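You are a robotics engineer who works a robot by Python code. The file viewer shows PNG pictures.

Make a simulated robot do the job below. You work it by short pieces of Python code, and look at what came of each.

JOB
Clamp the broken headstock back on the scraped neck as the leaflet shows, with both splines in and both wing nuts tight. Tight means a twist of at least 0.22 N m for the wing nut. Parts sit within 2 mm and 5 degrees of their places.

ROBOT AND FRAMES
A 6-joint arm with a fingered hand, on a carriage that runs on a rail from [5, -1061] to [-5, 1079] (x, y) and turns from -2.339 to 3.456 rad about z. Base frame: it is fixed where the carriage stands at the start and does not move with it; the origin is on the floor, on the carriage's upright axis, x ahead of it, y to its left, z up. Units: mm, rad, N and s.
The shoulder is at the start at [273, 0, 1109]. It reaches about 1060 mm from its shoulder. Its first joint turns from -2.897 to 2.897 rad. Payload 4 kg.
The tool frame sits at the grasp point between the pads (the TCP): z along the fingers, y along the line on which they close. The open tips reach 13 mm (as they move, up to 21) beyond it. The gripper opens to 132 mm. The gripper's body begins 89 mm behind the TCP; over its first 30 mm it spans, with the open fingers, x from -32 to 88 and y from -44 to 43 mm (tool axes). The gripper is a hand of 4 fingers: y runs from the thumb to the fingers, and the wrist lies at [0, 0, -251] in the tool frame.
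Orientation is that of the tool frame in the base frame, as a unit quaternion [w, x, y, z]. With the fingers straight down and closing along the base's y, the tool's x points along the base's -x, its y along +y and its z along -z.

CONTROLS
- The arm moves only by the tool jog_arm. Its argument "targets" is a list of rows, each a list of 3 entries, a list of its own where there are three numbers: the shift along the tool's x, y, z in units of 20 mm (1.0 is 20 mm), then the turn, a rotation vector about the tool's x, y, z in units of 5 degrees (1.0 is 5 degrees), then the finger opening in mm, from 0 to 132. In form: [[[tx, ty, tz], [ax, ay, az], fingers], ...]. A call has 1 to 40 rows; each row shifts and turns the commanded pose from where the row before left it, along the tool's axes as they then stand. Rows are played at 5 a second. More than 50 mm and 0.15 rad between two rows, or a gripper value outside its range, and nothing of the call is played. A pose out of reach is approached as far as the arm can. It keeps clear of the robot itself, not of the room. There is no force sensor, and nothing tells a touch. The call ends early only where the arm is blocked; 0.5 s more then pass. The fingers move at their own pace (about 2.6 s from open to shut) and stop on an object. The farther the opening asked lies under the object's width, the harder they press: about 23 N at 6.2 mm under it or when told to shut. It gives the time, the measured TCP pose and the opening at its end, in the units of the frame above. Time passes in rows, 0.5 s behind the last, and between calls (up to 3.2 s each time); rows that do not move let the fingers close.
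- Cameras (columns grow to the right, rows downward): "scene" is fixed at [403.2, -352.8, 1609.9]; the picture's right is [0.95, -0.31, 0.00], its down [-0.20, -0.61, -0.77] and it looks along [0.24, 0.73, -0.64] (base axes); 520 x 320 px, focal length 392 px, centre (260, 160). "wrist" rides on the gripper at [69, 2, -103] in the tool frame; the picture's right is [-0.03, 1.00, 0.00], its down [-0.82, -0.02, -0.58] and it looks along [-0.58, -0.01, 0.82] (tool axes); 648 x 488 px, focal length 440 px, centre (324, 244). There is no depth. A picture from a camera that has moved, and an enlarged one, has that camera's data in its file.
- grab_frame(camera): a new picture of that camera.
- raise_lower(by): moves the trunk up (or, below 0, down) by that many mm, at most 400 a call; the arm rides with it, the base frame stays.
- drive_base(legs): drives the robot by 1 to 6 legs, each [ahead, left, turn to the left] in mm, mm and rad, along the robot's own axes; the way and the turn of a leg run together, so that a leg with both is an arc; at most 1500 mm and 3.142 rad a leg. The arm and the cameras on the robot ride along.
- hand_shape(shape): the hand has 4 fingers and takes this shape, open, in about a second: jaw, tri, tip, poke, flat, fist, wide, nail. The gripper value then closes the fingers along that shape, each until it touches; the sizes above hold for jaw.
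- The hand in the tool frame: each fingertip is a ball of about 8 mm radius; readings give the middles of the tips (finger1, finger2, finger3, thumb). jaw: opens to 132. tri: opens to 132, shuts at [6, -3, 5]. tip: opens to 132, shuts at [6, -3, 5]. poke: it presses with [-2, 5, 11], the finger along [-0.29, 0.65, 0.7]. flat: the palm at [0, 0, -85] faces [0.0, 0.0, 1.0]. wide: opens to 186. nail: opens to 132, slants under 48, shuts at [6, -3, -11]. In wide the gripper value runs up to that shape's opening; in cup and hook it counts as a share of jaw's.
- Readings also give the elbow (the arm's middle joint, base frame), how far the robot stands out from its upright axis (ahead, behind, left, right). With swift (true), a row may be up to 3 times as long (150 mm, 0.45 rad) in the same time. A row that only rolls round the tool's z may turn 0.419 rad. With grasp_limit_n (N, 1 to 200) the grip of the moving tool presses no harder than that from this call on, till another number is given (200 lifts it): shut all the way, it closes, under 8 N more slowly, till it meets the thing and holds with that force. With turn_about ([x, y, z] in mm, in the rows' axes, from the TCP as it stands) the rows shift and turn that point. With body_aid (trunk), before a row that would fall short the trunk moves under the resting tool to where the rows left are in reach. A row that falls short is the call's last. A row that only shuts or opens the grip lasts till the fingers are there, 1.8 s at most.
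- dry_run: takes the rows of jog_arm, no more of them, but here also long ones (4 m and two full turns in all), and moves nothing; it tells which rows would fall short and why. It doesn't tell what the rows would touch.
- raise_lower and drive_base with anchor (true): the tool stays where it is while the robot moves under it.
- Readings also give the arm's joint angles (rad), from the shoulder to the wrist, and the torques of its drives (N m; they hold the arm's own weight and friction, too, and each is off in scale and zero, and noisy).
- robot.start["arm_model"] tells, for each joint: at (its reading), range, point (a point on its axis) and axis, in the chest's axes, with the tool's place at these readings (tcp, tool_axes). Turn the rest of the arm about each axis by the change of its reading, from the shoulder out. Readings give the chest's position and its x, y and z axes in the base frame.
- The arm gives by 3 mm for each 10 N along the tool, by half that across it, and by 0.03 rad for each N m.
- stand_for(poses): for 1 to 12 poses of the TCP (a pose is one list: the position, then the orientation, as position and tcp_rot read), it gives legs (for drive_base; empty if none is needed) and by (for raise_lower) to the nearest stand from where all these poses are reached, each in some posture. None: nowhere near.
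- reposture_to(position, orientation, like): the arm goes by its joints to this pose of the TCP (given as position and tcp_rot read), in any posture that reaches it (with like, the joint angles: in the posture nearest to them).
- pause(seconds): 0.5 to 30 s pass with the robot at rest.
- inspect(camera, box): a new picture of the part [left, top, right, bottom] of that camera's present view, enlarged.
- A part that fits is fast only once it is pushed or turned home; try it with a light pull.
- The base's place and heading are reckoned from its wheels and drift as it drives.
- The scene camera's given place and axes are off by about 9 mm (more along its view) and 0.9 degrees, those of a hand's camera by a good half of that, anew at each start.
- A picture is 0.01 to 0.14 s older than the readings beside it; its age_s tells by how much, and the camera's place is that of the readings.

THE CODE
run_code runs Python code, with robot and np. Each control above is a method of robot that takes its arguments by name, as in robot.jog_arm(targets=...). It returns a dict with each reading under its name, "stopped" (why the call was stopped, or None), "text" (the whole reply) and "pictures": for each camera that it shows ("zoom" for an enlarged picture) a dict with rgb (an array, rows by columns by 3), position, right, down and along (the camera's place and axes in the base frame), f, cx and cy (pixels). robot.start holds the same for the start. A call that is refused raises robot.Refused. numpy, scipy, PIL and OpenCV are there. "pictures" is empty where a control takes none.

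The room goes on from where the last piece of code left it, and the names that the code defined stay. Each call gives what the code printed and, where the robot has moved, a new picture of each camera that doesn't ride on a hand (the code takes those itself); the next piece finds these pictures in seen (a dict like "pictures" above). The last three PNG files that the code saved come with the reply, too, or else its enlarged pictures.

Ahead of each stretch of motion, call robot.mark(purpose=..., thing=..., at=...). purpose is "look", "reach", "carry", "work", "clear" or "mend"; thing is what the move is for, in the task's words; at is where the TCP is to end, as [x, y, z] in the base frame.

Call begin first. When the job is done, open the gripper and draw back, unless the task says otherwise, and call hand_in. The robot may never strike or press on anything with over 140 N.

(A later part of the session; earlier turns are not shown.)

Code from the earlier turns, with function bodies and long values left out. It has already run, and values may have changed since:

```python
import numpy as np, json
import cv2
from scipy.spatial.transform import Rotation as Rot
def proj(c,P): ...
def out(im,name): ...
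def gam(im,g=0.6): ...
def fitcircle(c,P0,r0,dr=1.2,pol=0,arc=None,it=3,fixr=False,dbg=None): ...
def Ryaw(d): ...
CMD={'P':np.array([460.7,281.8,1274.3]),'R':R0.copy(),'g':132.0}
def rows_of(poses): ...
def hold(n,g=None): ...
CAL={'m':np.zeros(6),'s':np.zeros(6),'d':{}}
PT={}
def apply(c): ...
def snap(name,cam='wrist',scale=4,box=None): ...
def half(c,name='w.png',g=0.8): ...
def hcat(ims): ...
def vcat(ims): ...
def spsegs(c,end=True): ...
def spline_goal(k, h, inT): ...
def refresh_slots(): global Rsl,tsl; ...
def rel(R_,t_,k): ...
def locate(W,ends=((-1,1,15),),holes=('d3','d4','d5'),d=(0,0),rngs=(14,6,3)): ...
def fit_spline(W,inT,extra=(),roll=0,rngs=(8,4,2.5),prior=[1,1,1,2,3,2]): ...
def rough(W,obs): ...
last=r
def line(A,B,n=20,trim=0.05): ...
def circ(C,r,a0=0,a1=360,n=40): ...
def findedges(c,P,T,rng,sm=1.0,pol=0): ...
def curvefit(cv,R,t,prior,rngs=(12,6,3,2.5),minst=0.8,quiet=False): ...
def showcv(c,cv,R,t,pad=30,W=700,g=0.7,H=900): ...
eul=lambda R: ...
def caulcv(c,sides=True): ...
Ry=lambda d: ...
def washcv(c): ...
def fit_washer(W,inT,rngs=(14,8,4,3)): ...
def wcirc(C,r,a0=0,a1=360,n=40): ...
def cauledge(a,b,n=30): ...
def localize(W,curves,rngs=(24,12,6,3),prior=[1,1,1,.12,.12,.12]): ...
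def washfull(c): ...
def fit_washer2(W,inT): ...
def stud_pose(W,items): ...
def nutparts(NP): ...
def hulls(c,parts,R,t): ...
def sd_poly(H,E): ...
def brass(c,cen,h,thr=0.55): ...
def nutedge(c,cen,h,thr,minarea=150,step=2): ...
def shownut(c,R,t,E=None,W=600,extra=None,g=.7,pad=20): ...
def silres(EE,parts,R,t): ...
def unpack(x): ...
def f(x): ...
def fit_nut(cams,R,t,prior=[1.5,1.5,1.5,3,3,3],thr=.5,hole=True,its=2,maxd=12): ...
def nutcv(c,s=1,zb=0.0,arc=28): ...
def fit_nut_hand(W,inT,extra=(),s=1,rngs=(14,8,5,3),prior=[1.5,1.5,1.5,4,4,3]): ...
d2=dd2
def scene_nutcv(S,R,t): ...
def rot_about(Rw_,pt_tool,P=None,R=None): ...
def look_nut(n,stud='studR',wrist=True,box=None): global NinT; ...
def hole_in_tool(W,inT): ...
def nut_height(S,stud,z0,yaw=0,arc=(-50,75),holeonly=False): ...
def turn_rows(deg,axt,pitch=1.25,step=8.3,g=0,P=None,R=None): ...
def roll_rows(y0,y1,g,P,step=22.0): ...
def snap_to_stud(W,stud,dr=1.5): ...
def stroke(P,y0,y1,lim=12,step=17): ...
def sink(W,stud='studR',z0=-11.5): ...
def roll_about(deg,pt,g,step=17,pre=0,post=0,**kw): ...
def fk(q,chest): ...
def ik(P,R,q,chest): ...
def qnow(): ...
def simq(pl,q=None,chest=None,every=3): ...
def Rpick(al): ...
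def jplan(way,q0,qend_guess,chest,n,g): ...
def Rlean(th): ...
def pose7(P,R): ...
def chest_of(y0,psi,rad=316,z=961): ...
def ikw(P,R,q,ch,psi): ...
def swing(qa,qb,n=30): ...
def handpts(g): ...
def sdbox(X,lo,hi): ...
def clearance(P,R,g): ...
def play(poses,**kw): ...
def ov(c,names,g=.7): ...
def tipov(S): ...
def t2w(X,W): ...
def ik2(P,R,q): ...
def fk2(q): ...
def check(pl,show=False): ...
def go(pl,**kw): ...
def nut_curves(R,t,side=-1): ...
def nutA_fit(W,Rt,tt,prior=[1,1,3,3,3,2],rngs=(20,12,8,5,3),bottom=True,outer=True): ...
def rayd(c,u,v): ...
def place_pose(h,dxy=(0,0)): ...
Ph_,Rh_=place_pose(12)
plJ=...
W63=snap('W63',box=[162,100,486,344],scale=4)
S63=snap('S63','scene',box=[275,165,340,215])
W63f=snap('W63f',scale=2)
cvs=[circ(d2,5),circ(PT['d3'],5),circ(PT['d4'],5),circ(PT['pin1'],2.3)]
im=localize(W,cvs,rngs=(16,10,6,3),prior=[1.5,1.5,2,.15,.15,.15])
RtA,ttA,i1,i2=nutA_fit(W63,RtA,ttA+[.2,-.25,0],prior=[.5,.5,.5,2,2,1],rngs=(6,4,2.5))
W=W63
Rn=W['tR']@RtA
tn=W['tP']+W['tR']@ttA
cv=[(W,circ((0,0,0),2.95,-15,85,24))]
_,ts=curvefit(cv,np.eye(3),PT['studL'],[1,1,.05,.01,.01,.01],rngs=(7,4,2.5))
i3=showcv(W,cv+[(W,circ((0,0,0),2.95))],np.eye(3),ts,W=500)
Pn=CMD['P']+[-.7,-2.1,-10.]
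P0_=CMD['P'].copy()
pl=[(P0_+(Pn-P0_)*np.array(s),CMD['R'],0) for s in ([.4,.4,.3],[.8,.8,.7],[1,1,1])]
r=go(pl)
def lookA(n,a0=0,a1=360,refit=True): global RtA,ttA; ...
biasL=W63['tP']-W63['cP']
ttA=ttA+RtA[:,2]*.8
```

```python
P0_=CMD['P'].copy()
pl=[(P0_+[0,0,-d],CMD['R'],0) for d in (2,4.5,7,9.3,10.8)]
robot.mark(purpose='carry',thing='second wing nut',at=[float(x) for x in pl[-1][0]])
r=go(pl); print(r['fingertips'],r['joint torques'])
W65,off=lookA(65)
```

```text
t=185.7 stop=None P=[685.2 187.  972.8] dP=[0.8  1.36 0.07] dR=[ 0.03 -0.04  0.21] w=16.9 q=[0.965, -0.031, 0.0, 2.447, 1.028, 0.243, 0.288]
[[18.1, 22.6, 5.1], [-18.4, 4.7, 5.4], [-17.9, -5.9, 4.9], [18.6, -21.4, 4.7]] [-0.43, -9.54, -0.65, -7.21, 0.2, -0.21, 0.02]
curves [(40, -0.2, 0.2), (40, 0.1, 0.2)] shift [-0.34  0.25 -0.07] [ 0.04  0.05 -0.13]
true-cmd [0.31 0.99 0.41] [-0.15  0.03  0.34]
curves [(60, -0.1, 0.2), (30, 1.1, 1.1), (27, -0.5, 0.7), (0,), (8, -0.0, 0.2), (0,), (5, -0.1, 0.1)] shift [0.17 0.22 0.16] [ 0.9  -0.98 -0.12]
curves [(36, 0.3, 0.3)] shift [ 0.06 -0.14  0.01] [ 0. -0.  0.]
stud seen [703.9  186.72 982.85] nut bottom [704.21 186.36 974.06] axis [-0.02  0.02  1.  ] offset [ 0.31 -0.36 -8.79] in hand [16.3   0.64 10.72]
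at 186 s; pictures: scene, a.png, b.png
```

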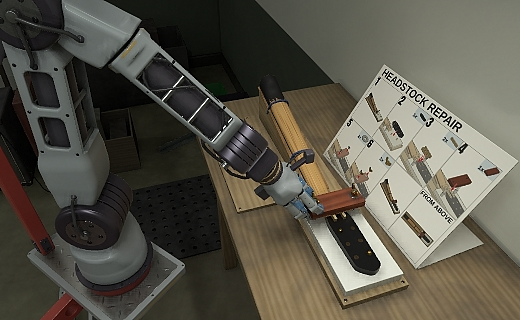

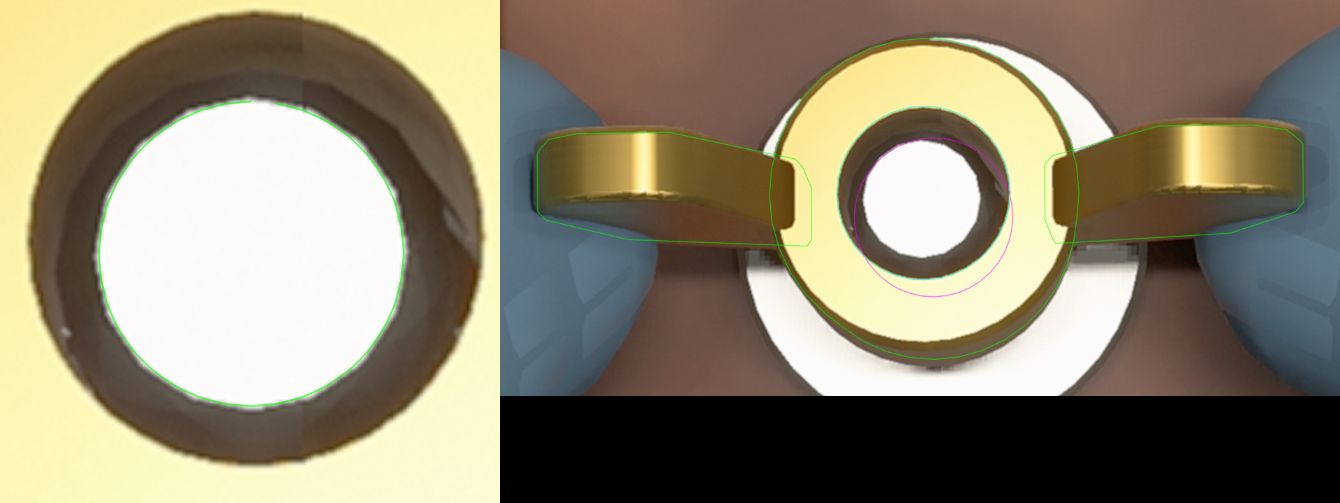

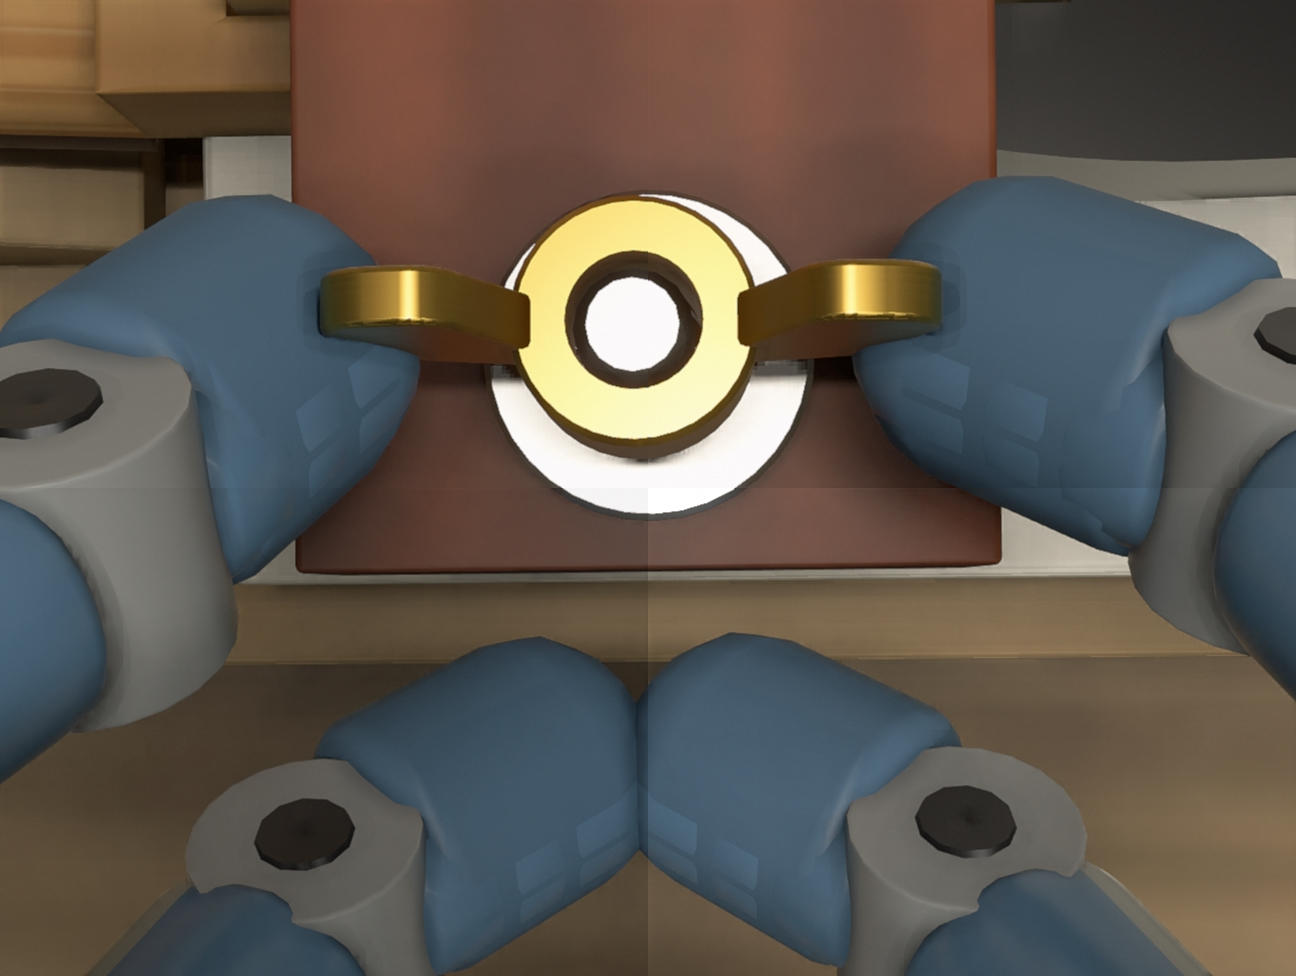

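```python
HUBP=np.array([18.2,-0.3,5.0])
def hubpose(ax,zball,yaw,lean=0):
    R=Ryaw(yaw)@Rot.from_euler('y',lean,degrees=True).as_matrix(); return np.r_[ax[:2],zball]-R@HUBP,R
def ease(n):
    k=np.arange(n); wt=np.minimum(1,np.minimum((k+1)/2.5,(n-k)/2.5)); return np.cumsum(wt)/wt.sum()
biasL=np.array([0.3,1.2,0.5]); AXL=np.array([703.9,187.0])-biasL[:2]
c0=CMD['P']+CMD['R']@HUBP; print('pinch now',c0,AXL)
ZBALL=977.8
Y0=66
n=16; u=ease(n); pl=[]
for i,s in enumerate(u):
    yaw=-180+(Y0+180)*np.interp(s,[0,.2,1],[0,.13,1]); f=min(1,s/.26)
    P_,R_=hubpose(c0[:2]+(AXL-c0[:2])*f,c0[2]-1+(ZBALL+1.5*np.sin(np.pi*s)-c0[2]+1)*f,yaw,36*(1-f)); pl.append((P_,R_,46))
check(pl,show=True)
print(max(np.linalg.norm(r[1])*5 for r in rows_of(pl)))
```

```text
pinch now [702.05 186.09 979.41] [703.6 185.8]
rows 16 qmin [ 0.8  -0.03  1.88 -0.    0.24 -2.89] qmax [0.99 0.26 2.45 1.03 1.   0.64] step [0.05 0.07 0.14 0.29 0.21 0.33] end [ 0.8   0.23  1.93 -0.    0.99 -2.89] clear (2.0, 'caul') at 15
[684.22 184.36 972.91] [ 0.97 -0.02  2.39  0.74  0.32  0.51] (3.1, 'caul')
[684.48 181.41 975.35] [0.99 0.03 2.28 0.47 0.52 0.62] (2.8, 'caul')
[685.9  177.84 978.63] [0.96 0.1  2.14 0.26 0.73 0.64] (2.6, 'caul')
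[688.9  174.19 982.03] [0.91 0.17 2.02 0.09 0.91 0.58] (2.9, 'caul')
[693.81 170.46 983.99] [0.88 0.21 1.96 0.   0.98 0.35] (3.2, 'caul')
[699.2  168.14 984.16] [ 0.88  0.22  1.94 -0.    0.98  0.02] (3.4, 'caul')
[705.06 167.66 984.26] [ 0.88  0.23  1.92 -0.    0.99 -0.3 ] (3.5, 'caul')
[710.77 169.07 984.3 ] [ 0.87  0.24  1.91  0.    0.99 -0.62] (3.5, 'caul')
[715.72 172.22 984.26] [ 0.87  0.25  1.89  0.    1.   -0.94] (3.5, 'caul')
[719.42 176.79 984.16] [ 0.85  0.26  1.89  0.    1.   -1.25] (3.4, 'caul')
[721.46 182.3  983.99] [ 0.84  0.26  1.88  0.    1.   -1.56] (3.2, 'caul')
[721.65 188.17 983.76] [ 0.83  0.26  1.89 -0.    1.   -1.87] (3.1, 'caul')
[719.95 193.8  983.49] [ 0.82  0.25  1.89  0.    1.   -2.19] (2.7, 'caul')
[716.55 198.59 983.19] [ 0.81  0.24  1.91  0.    0.99 -2.5 ] (2.4, 'caul')
[712.83 201.49 982.93] [ 0.81  0.23  1.92 -0.    0.99 -2.76] (2.1, 'caul')
[710.73 202.55 982.8 ] [ 0.8   0.23  1.93 -0.    0.99 -2.89] (2.0, 'caul')
19.294234857591203
at 186 s; pictures: none, as the robot has not moved
```

```python
robot.mark(purpose='clear',thing='second wing nut',at=[float(x) for x in CMD['P']+[0,0,-1.2]])
Pn=CMD['P']+[0,0,-1.2]
r=play([(Pn,CMD['R'],0),(Pn,CMD['R'],46)]); print(r['fingertips'])
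robot.mark(purpose='reach',thing='hub of the second wing nut',at=[float(x) for x in pl[-1][0]])
r=go(pl,swift=True); print(r['fingertips'])
def looknut(n,stud='studL',z0=-11,b=None):
    W=snap('W%d'%n,box=[162,122,486,366]); b=biasL if b is None else b
    CAL['d'][W['name']]=np.r_[CMD['P']+b-W['TP'],0,0,0]; apply(W)
    S=snap('S%d'%n,'scene',box=[285,175,350,215] if stud=='studL' else [325,170,390,210])
    half(W,'a.png',g=.7); out(cv2.resize(gam(S['rgb'],.8),None,fx=2,fy=2,interpolation=cv2.INTER_CUBIC),'b.png')
    print('read-cmd',W['TP']-CMD['P']); return W,S
W66,S66=looknut(66)
```

```text
t=187.6 stop=None P=[683.2 187.4 971.9] dP=[-1.2   1.76  0.37] dR=[ 0.03 -0.04  0.21] w=46.1 q=[0.965, -0.03, 0.0, 2.447, 1.042, 0.241, 0.274]
[[18.3, 33.2, 5.4], [-18.4, 30.3, 6.1], [-17.3, -30.5, 6.0], [19.4, -31.7, 5.6]]
t=191.2 stop=None P=[711.6 204.1 982.8] dP=[0.87 1.55 0.  ] dR=[-0.35 -0.09  0.01] w=44.6 q=[0.801, 0.23, 0.0, 1.927, -0.005, 0.984, -2.878]
[[18.0, 31.2, 6.3], [-18.4, 30.3, 6.1], [-17.3, -30.5, 6.0], [18.8, -30.5, 6.0]]
read-cmd [-0.71  0.47  2.15]
at 191 s; pictures: scene, a.png, b.png
```

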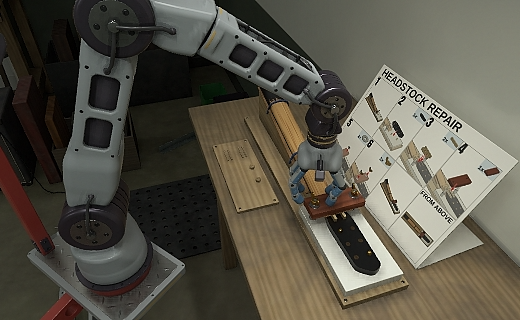

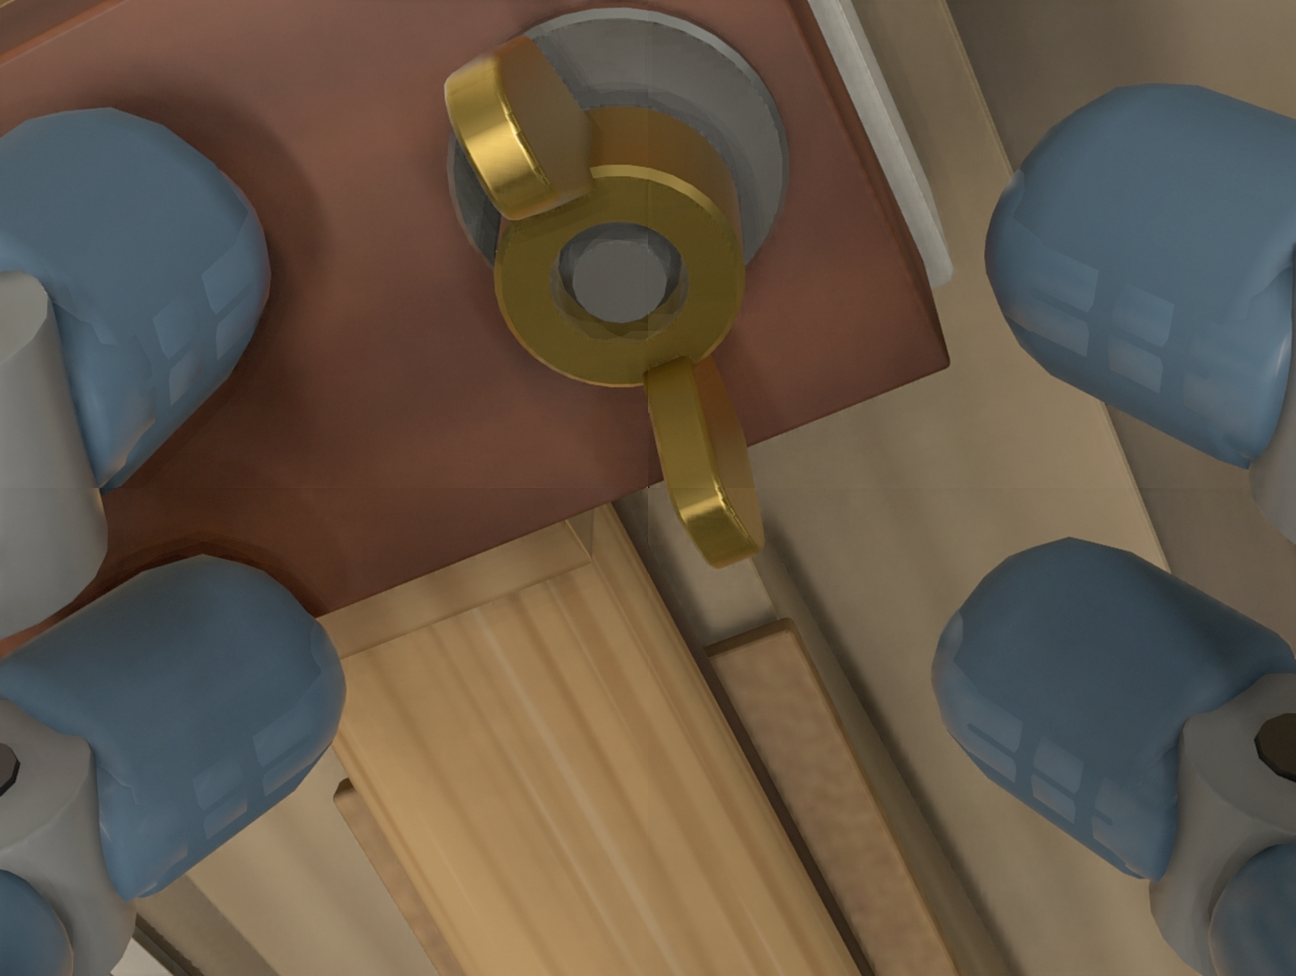

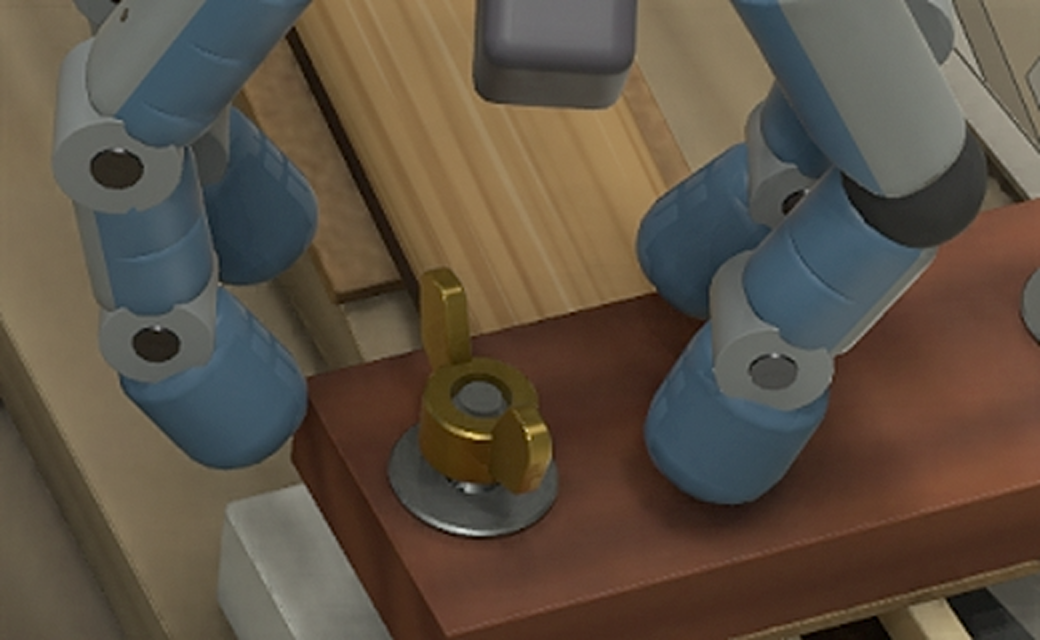

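```python
z,im=sink(W66,'studL',-10); out(im,'a.png')
print('true-cmd',W66['tP']-W66['cP'])
def wingang(W,stud,zb):
    C=PT[stud]+[0,0,zb]; best=[]
    m=brass(W,proj(W,(C+[0,0,10])[None])[0],420,.5); mask,_,(l,t)=m
    for a in np.arange(0,180,1.):
        e=np.array([np.cos(np.radians(a)),np.sin(np.radians(a)),0]); n_=np.array([-e[1],e[0],0])
        X=np.array([C+e*s*r_+n_*d+[0,0,z_] for s in (1,-1) for r_,z_ in ((12,19),(14,19),(16,19),(17.5,17.5),(15.5,7),(12,5.5)) for d in (-1.4,0,1.4)])
        U=(proj(W,X)-[l,t]).astype(int); ok=(U>=0).all(1)&(U[:,0]<mask.shape[1])&(U[:,1]<mask.shape[0]); best.append((mask[U[ok,1],U[ok,0]]>0).sum())
    b=np.array(best,float); b=np.convolve(np.r_[b[-5:],b,b[:5]],np.ones(7)/7,'same')[5:-5]; a=float(np.argmax(b))
    xa=np.degrees(np.arctan2(W['tR'][1,0],W['tR'][0,0])); return a,(a-xa+90)%180-90
print(wingang(W66,'studL',z))
```

```text
W66 nut bottom -9.81 stud in tool [19.53 -0.67  0.56] 2.95
true-cmd [0.56 2.86 0.5 ]
(90.0, np.float64(23.78090902968097))
at 191 s; pictures: a.png
```

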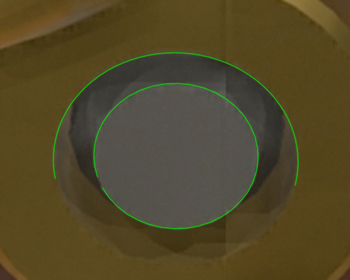

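```python
def strokeA(ax,z0,y0,y1,step=12,lim=14,g=0,close=True,feed=1.25):
    n=int(np.ceil(abs(y1-y0)/step+1.5)); u=ease(n)
    pl=[(*hubpose(ax,z0,y0),g)]*(2 if close else 0)+[(*hubpose(ax,z0+feed*(y1-y0)*s/360,y0+(y1-y0)*s),g) for s in u]
    check(pl); r=go(pl,swift=step>8.3,grasp_limit_n=lim); print(r['fingertips'],r['joint torques']); return r
def backA(ax,z0,z1,y0,y1,g=45,step=19):
    n=int(np.ceil(abs(y1-y0)/step+1.5)); u=ease(n)
    pl=hold(1,g)+[(*hubpose(ax,z0+(z1-z0)*s+1.2*np.sin(np.pi*s),y0+(y1-y0)*s),g) for s in u]
    check(pl); r=go(pl,swift=True); print(r['fingertips']); return r
AXL=AXL+CMD['R'][:2,0]*0.9
robot.mark(purpose='work',thing='second wing nut',at=[float(x) for x in hubpose(AXL,976.6,-267)[0]])
r=strokeA(AXL,977.8,66,-267)
W67,S67=looknut(67,b=np.array([.5,2.2,.5])); z,im=sink(W67,'studL',-11.1); print('true-cmd',W67['tP']-W67['cP'],wingang(W67,'studL',z)); out(im,'c.png')
```

```text
rows 32 qmin [ 0.8   0.18  1.89 -0.01  0.97 -2.89] qmax [0.88 0.26 1.99 0.   1.   2.92] step [0.01 0.01 0.01 0.01 0.   0.21] end [0.81 0.21 1.95 0.   0.98 2.92] clear (-8.1, 'stud') at 26
t=199.1 stop=None P=[702.4 205.7 983.3] dP=[0.42 2.56 1.66] dR=[ 0.08  0.08 -0.08] w=6.2 q=[0.806, 0.213, 0.0, 1.95, 0.003, 0.979, 2.927]
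[[17.1, 12.5, 5.3], [-18.6, 5.6, 4.3], [-18.6, -5.2, 3.7], [19.3, -13.9, 5.2]] [0.72, -17.58, -0.67, -7.96, -0.33, 0.27, 0.04]
read-cmd [0.81 0.76 2.18]
W67 nut bottom -10.86 stud in tool [19.36 -0.83 -0.79] 2.93
true-cmd [0.2  3.42 0.5 ] (136.0, np.float64(42.982449284504355))
at 199 s; pictures: scene, a.png, b.png, c.png
```

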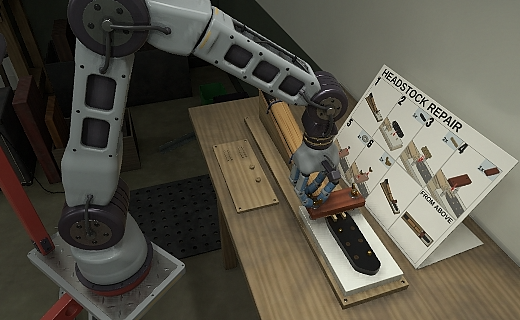

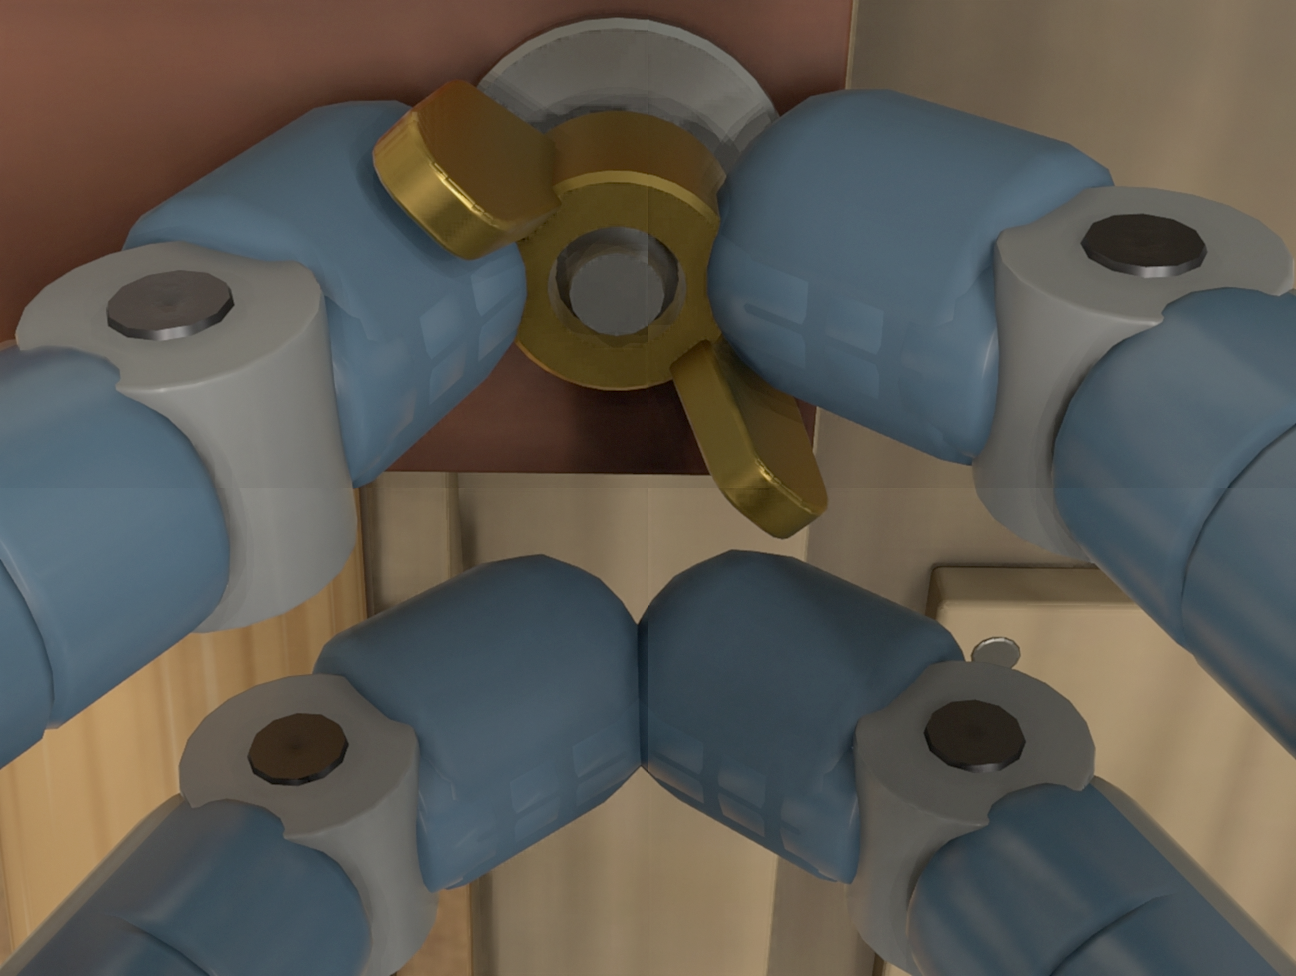

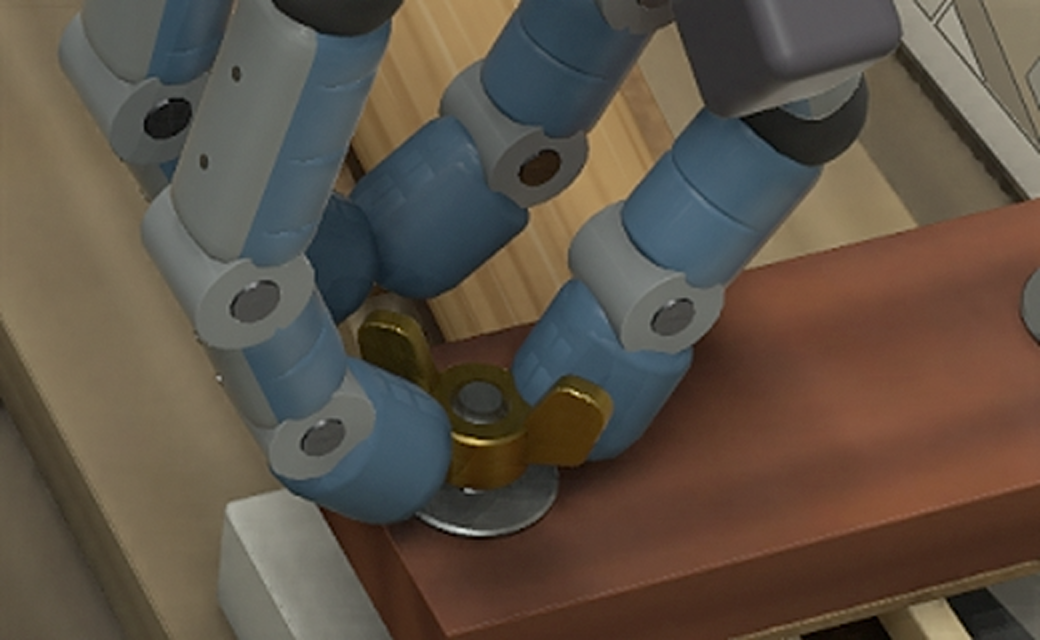

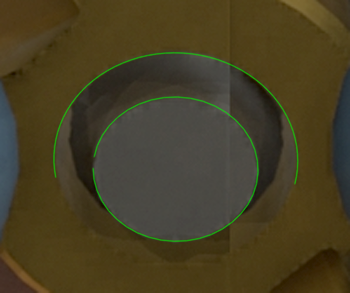

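```python
print(last["joints allow a turn about the tool's z of"] if "joints allow a turn about the tool's z of" in last else None)
AXL=AXL+[0,-.5]
robot.mark(purpose='work',thing='second wing nut',at=[float(x) for x in hubpose(AXL,976.8,71)[0]])
r=backA(AXL,976.65,976.8,-267,71)
W68,S68=looknut(68,b=np.array([.5,2.8,.5])); z,im=sink(W68,'studL',-10.9); print('true-cmd',W68['tP']-W68['cP'],wingang(W68,'studL',z)); i1=gam(W68['rgb'],.7)
r=play(hold(2,0),grasp_limit_n=14); print(r['fingertips'],r['joint torques'])
W69,S69=looknut(69,b=np.array([.5,2.8,.5])); z,im=sink(W69,'studL',-10.9); print('true-cmd',W69['tP']-W69['cP'],wingang(W69,'studL',z))
out(cv2.resize(hcat([i1,gam(W69['rgb'],.7)]),None,fx=.55,fy=.55,interpolation=cv2.INTER_AREA),'a.png')
```

```text
[0.0, -5.934]
rows 21 qmin [ 0.81  0.18  1.89 -0.    0.97 -2.97] qmax [0.88 0.26 1.99 0.   1.   2.93] step [0.01 0.01 0.02 0.   0.   0.33] end [ 0.81  0.23  1.93 -0.    0.98 -2.97] clear (0.8, 'caul') at 0
t=205.0 stop=None P=[708.6 203.2 982.6] dP=[-0.28  1.42  0.8 ] dR=[-0.25 -0.04  0.2 ] w=45.8 q=[0.805, 0.227, 0.0, 1.932, -0.003, 0.983, -2.971]
[[18.8, 29.7, 5.3], [-17.5, 30.0, 4.8], [-17.7, -29.5, 5.1], [18.4, -29.6, 5.4]]
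read-cmd [0.25 1.95 1.04]
W68 nut bottom -10.87 stud in tool [18.12 -0.9  -0.47] 2.94
true-cmd [0.12 2.93 0.5 ] (133.0, np.float64(61.71361609323276))
t=206.9 stop=None P=[708.8 202.8 983.7] dP=[-0.08  1.02  1.9 ] dR=[-0.07  0.09  0.04] w=13.3 q=[0.805, 0.225, 0.0, 1.932, -0.005, 0.984, -2.967]
[[17.5, 12.5, 7.4], [-17.7, 7.2, 6.7], [-16.9, -7.9, 5.8], [18.6, -23.3, 5.0]] [-0.97, -16.54, -0.42, -8.92, 0.05, -0.56, 0.11]
read-cmd [-0.5   2.13  3.1 ]
W69 nut bottom -10.78 stud in tool [18.26 -1.37 -0.49] 2.93
true-cmd [-0.25  3.21  0.5 ] (132.0, np.float64(60.835188867383124))
at 207 s; pictures: scene, b.png, a.png
```

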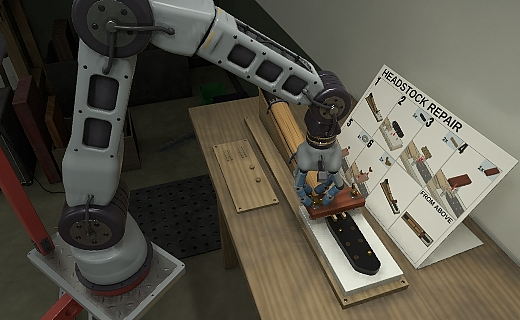

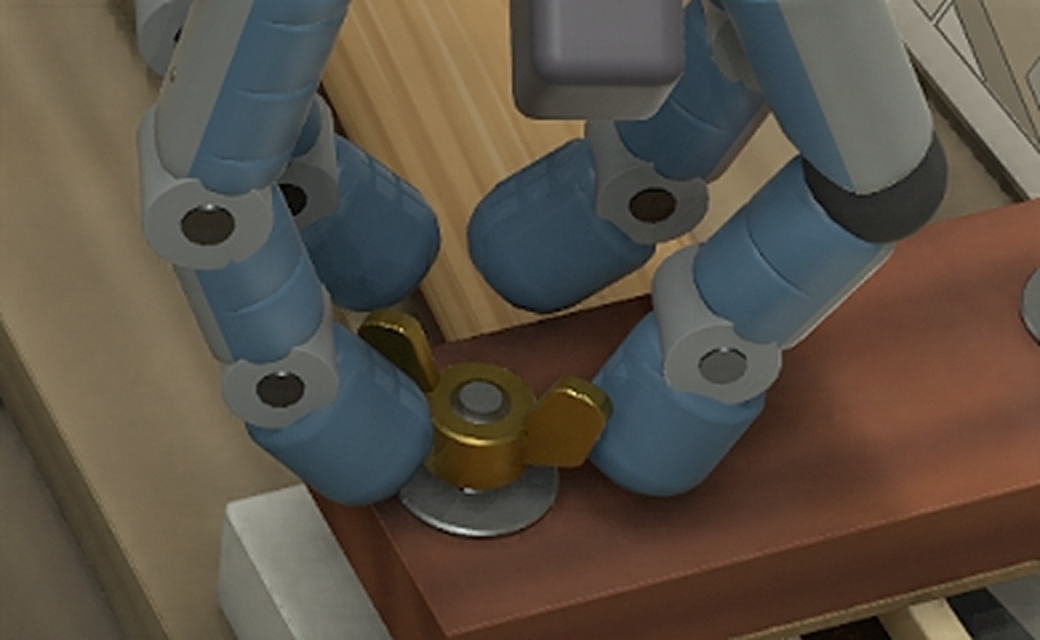

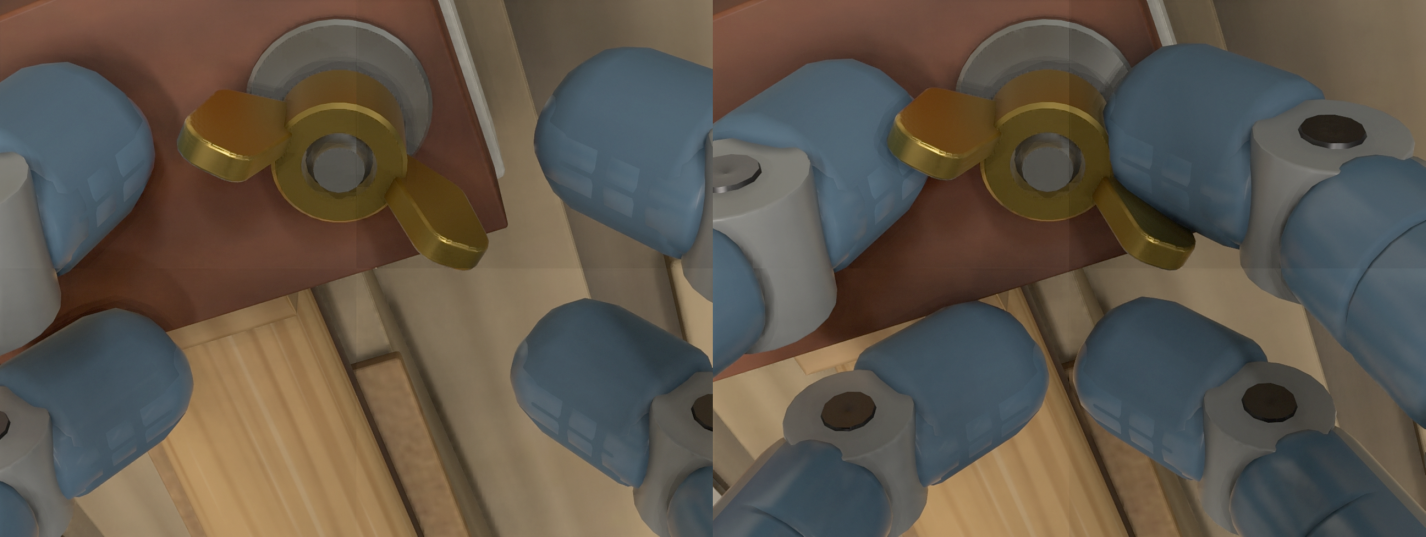

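```python
robot.mark(purpose='work',thing='second wing nut',at=[float(x) for x in hubpose(AXL,975.8,-269)[0]])
r=strokeA(AXL,976.8,71,-269,close=False,feed=1.0)
W70,S70=looknut(70,b=np.array([.5,2.8,.8])); z,im=sink(W70,'studL',-12.1); print('true-cmd',W70['tP']-W70['cP'],wingang(W70,'studL',z)); out(im,'c.png')
```

```text
rows 30 qmin [ 0.81  0.18  1.89 -0.01  0.96 -2.97] qmax [0.88 0.26 1.99 0.   0.99 2.96] step [0.01 0.01 0.01 0.01 0.   0.22] end [0.81 0.21 1.95 0.   0.97 2.96] clear (-8.4, 'stud') at 24
t=213.4 stop=None P=[700.1 205.4 983.1] dP=[-2.52  2.73  2.24] dR=[-0.    0.49 -0.51] w=10.4 q=[0.805, 0.213, 0.0, 1.953, -0.002, 0.984, 2.971]
[[17.5, 9.2, 4.9], [-17.8, 4.5, 4.3], [-18.1, -6.1, 4.3], [18.9, -16.3, 4.4]] [0.77, -17.57, -0.51, -11.51, -0.78, -1.93, -0.03]
read-cmd [-2.43  1.65  3.54]
W70 nut bottom -12.24 stud in tool [18.76 -0.58 -1.19] 2.95
true-cmd [0.56 3.35 0.8 ] (149.0, np.float64(58.195108041068806))
at 213 s; pictures: scene, a.png, b.png, c.png
```

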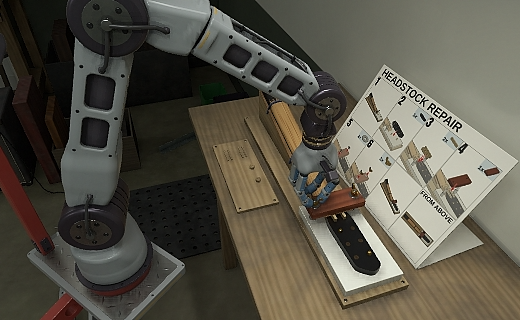

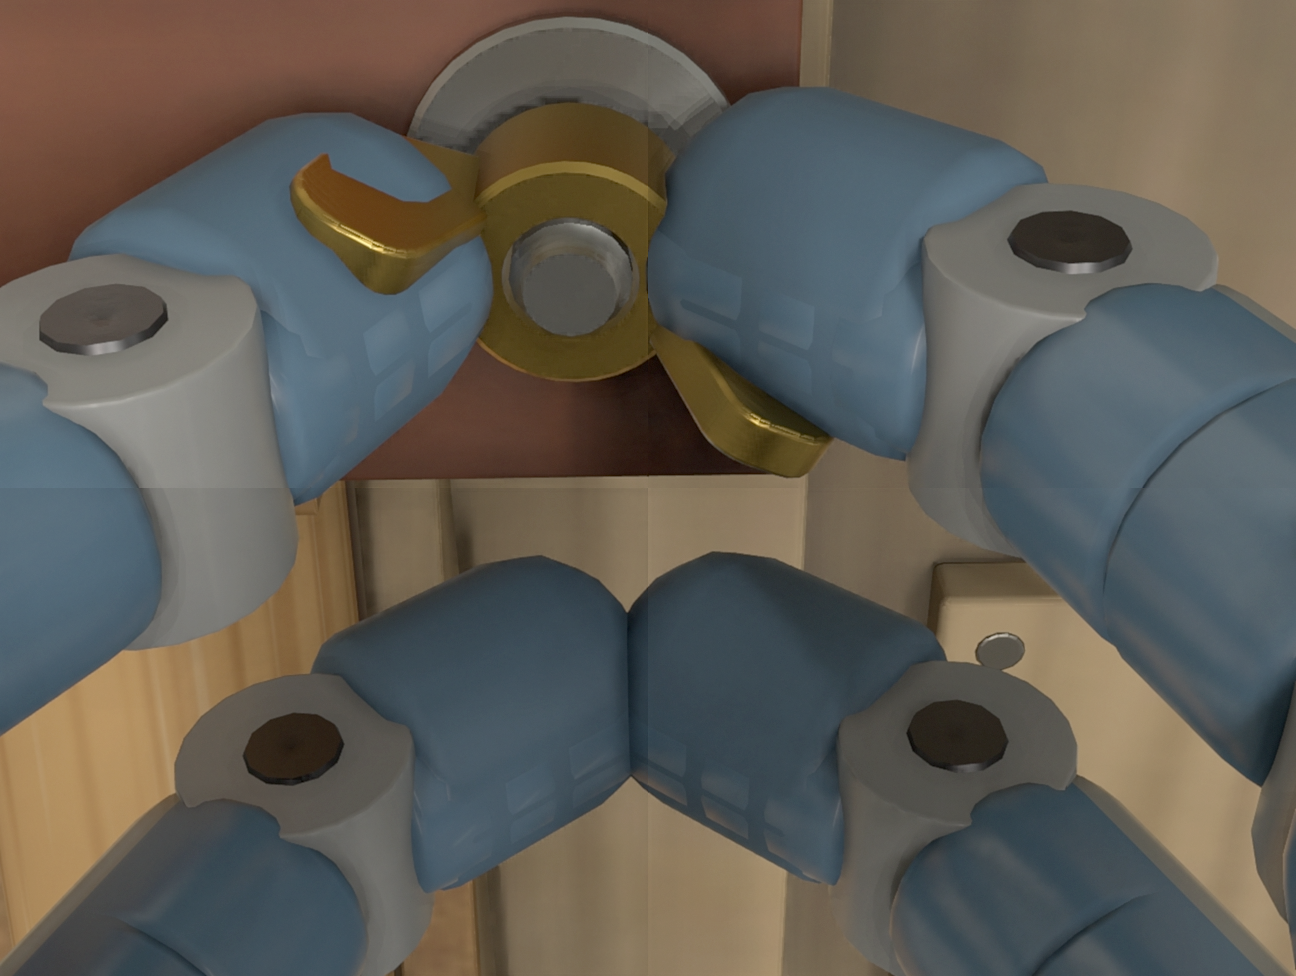

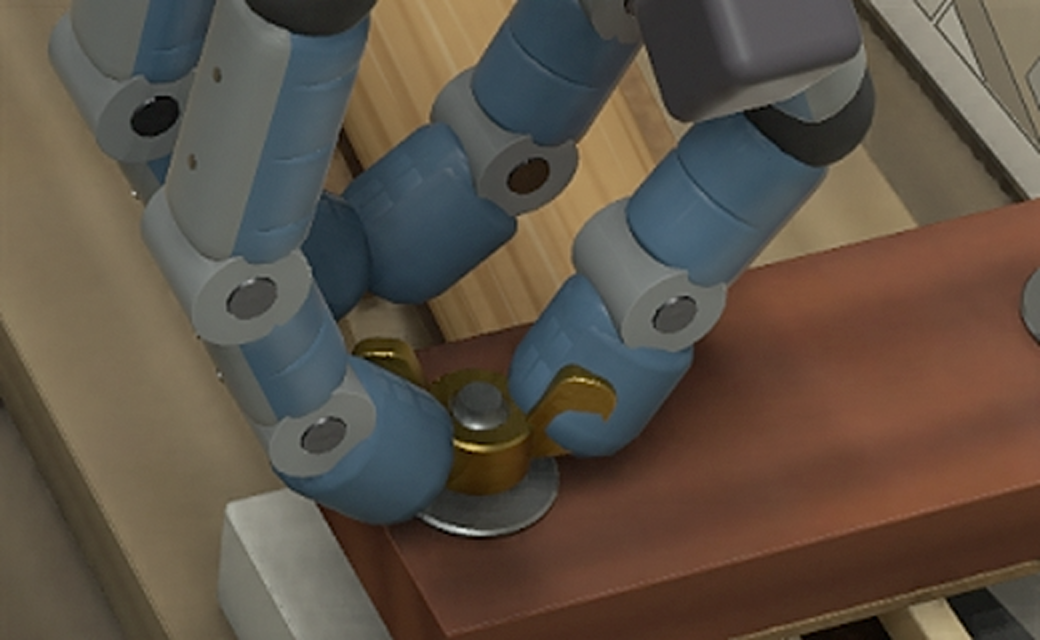

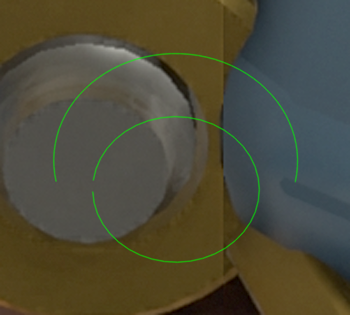

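```python
robot.mark(purpose='work',thing='second wing nut',at=[float(x) for x in hubpose(AXL,976.3,62)[0]])
r=backA(AXL,975.85,976.3,-269,62,g=46)
W71,S71=looknut(71,b=np.array([.3,2.9,.8])); z,im=sink(W71,'studL',-12.1); print('true-cmd',W71['tP']-W71['cP'],wingang(W71,'studL',z)); out(im,'c.png')
```

```text
rows 20 qmin [ 0.81  0.18  1.89 -0.    0.96 -2.82] qmax [0.88 0.26 1.99 0.   1.   2.97] step [0.01 0.01 0.02 0.   0.01 0.35] end [ 0.81  0.23  1.93 -0.    0.98 -2.82] clear (0.1, 'caul') at 0
t=218.8 stop=None P=[711.8 202.7 983.3] dP=[0.29 2.01 2.  ] dR=[-0.14 -0.22  0.1 ] w=45.5 q=[0.806, 0.229, 0.0, 1.927, -0.002, 0.983, -2.817]
[[17.8, 31.3, 4.8], [-17.9, 30.6, 5.4], [-18.0, -31.3, 6.5], [19.1, -30.9, 4.9]]
read-cmd [-0.26  1.57  3.43]
W71 nut bottom -11.27 stud in tool [19.07 -0.92 -0.77] 2.9
true-cmd [0.56 3.89 0.8 ] (153.0, np.float64(-89.3300131259619))
at 219 s; pictures: scene, a.png, b.png, c.png
```

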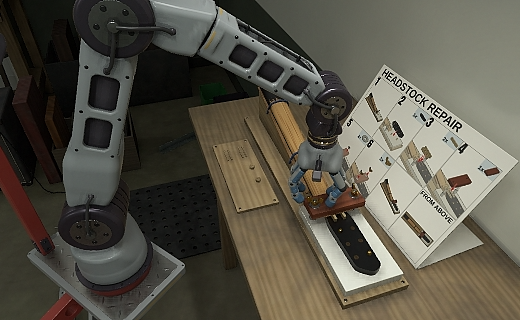

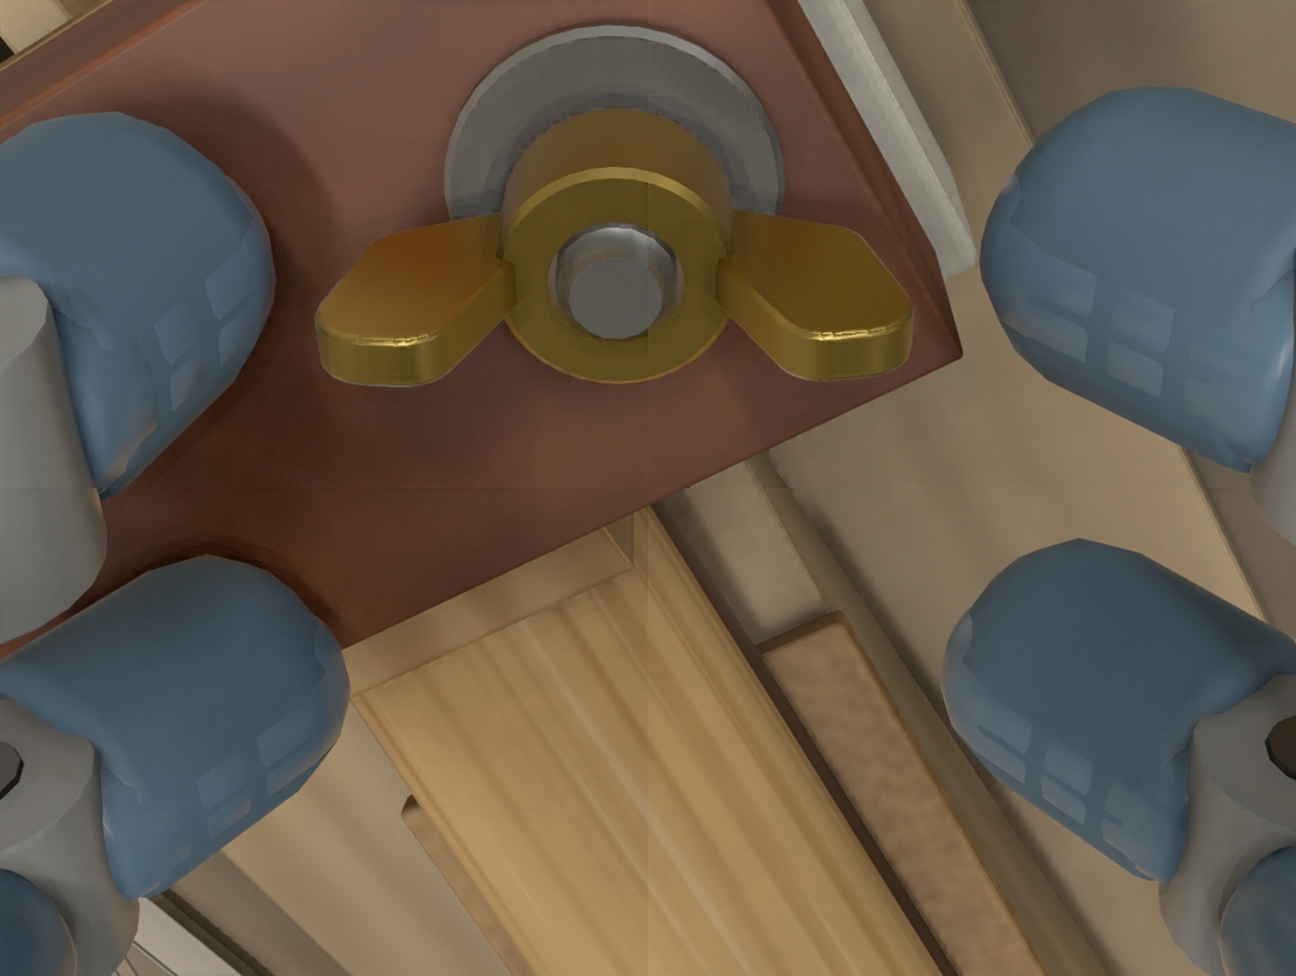

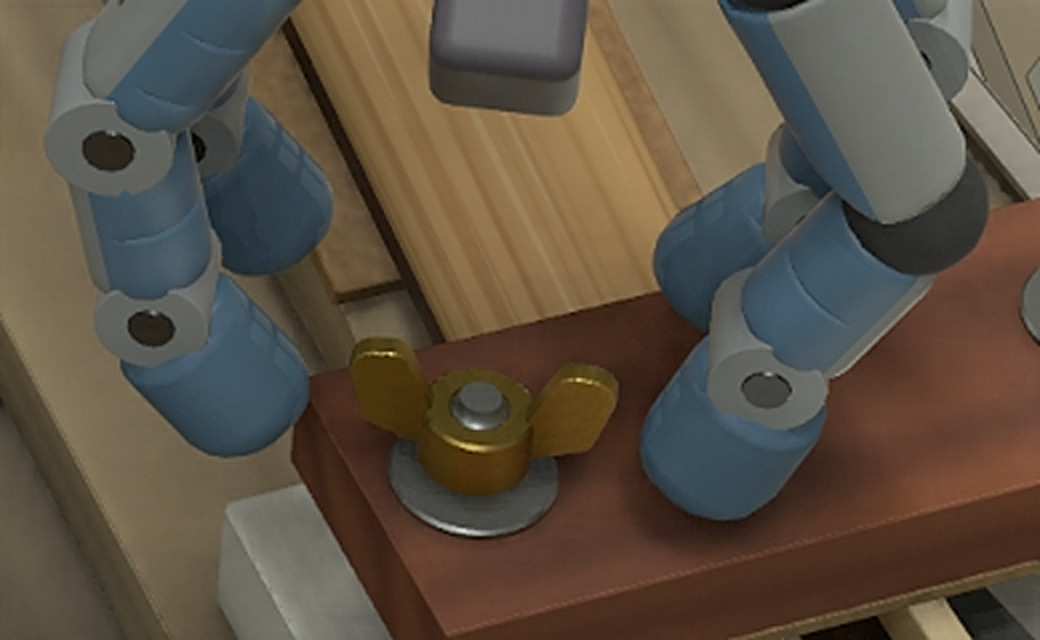

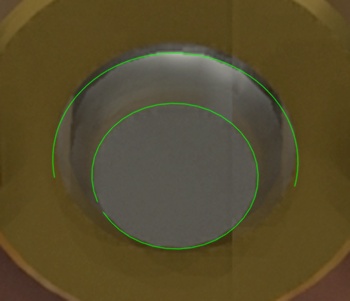

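```python
AXL=AXL+CMD['R'][:2,0]*0.3
robot.mark(purpose='work',thing='second wing nut',at=[float(x) for x in hubpose(AXL,975.3,-269)[0]])
r=strokeA(AXL,976.3,62,-269,lim=11,feed=1.1)
W72,S72=looknut(72,b=np.array([.3,3.2,1.5]))
def sink2(W,stud,z0):
    Ps,r_,_=fitcircle(W,PT[stud],2.95,dr=3.0); 
    return sink(W,stud,z0)
z,im=sink(W72,'studL',-13.2); print('true-cmd',W72['tP']-W72['cP'],wingang(W72,'studL',z)); out(im,'c.png')
```

```text
rows 32 qmin [ 0.81  0.18  1.89 -0.    0.96 -2.82] qmax [0.89 0.26 2.   0.   0.99 2.96] step [0.01 0.01 0.01 0.   0.   0.21] end [0.81 0.21 1.95 0.   0.97 2.96] clear (-8.4, 'stud') at 26
t=226.3 stop=None P=[702.3 204.6 983.5] dP=[-0.18  2.2   3.21] dR=[-0.24  0.08 -0.03] w=7.5 q=[0.803, 0.211, 0.0, 1.948, -0.003, 0.984, 2.969]
[[17.6, 11.9, 4.1], [-18.4, 6.1, 7.1], [-17.8, -4.3, 7.1], [18.2, -14.2, 3.7]] [0.79, -15.3, -0.44, -6.65, -0.69, 0.59, 0.13]
read-cmd [1.57 1.51 5.64]
W72 nut bottom -14.15 stud in tool [18.43 -1.31 -0.98] 2.91
true-cmd [-0.07  3.26  1.5 ] (135.0, np.float64(43.99709580921848))
at 226 s; pictures: scene, a.png, b.png, c.png
```

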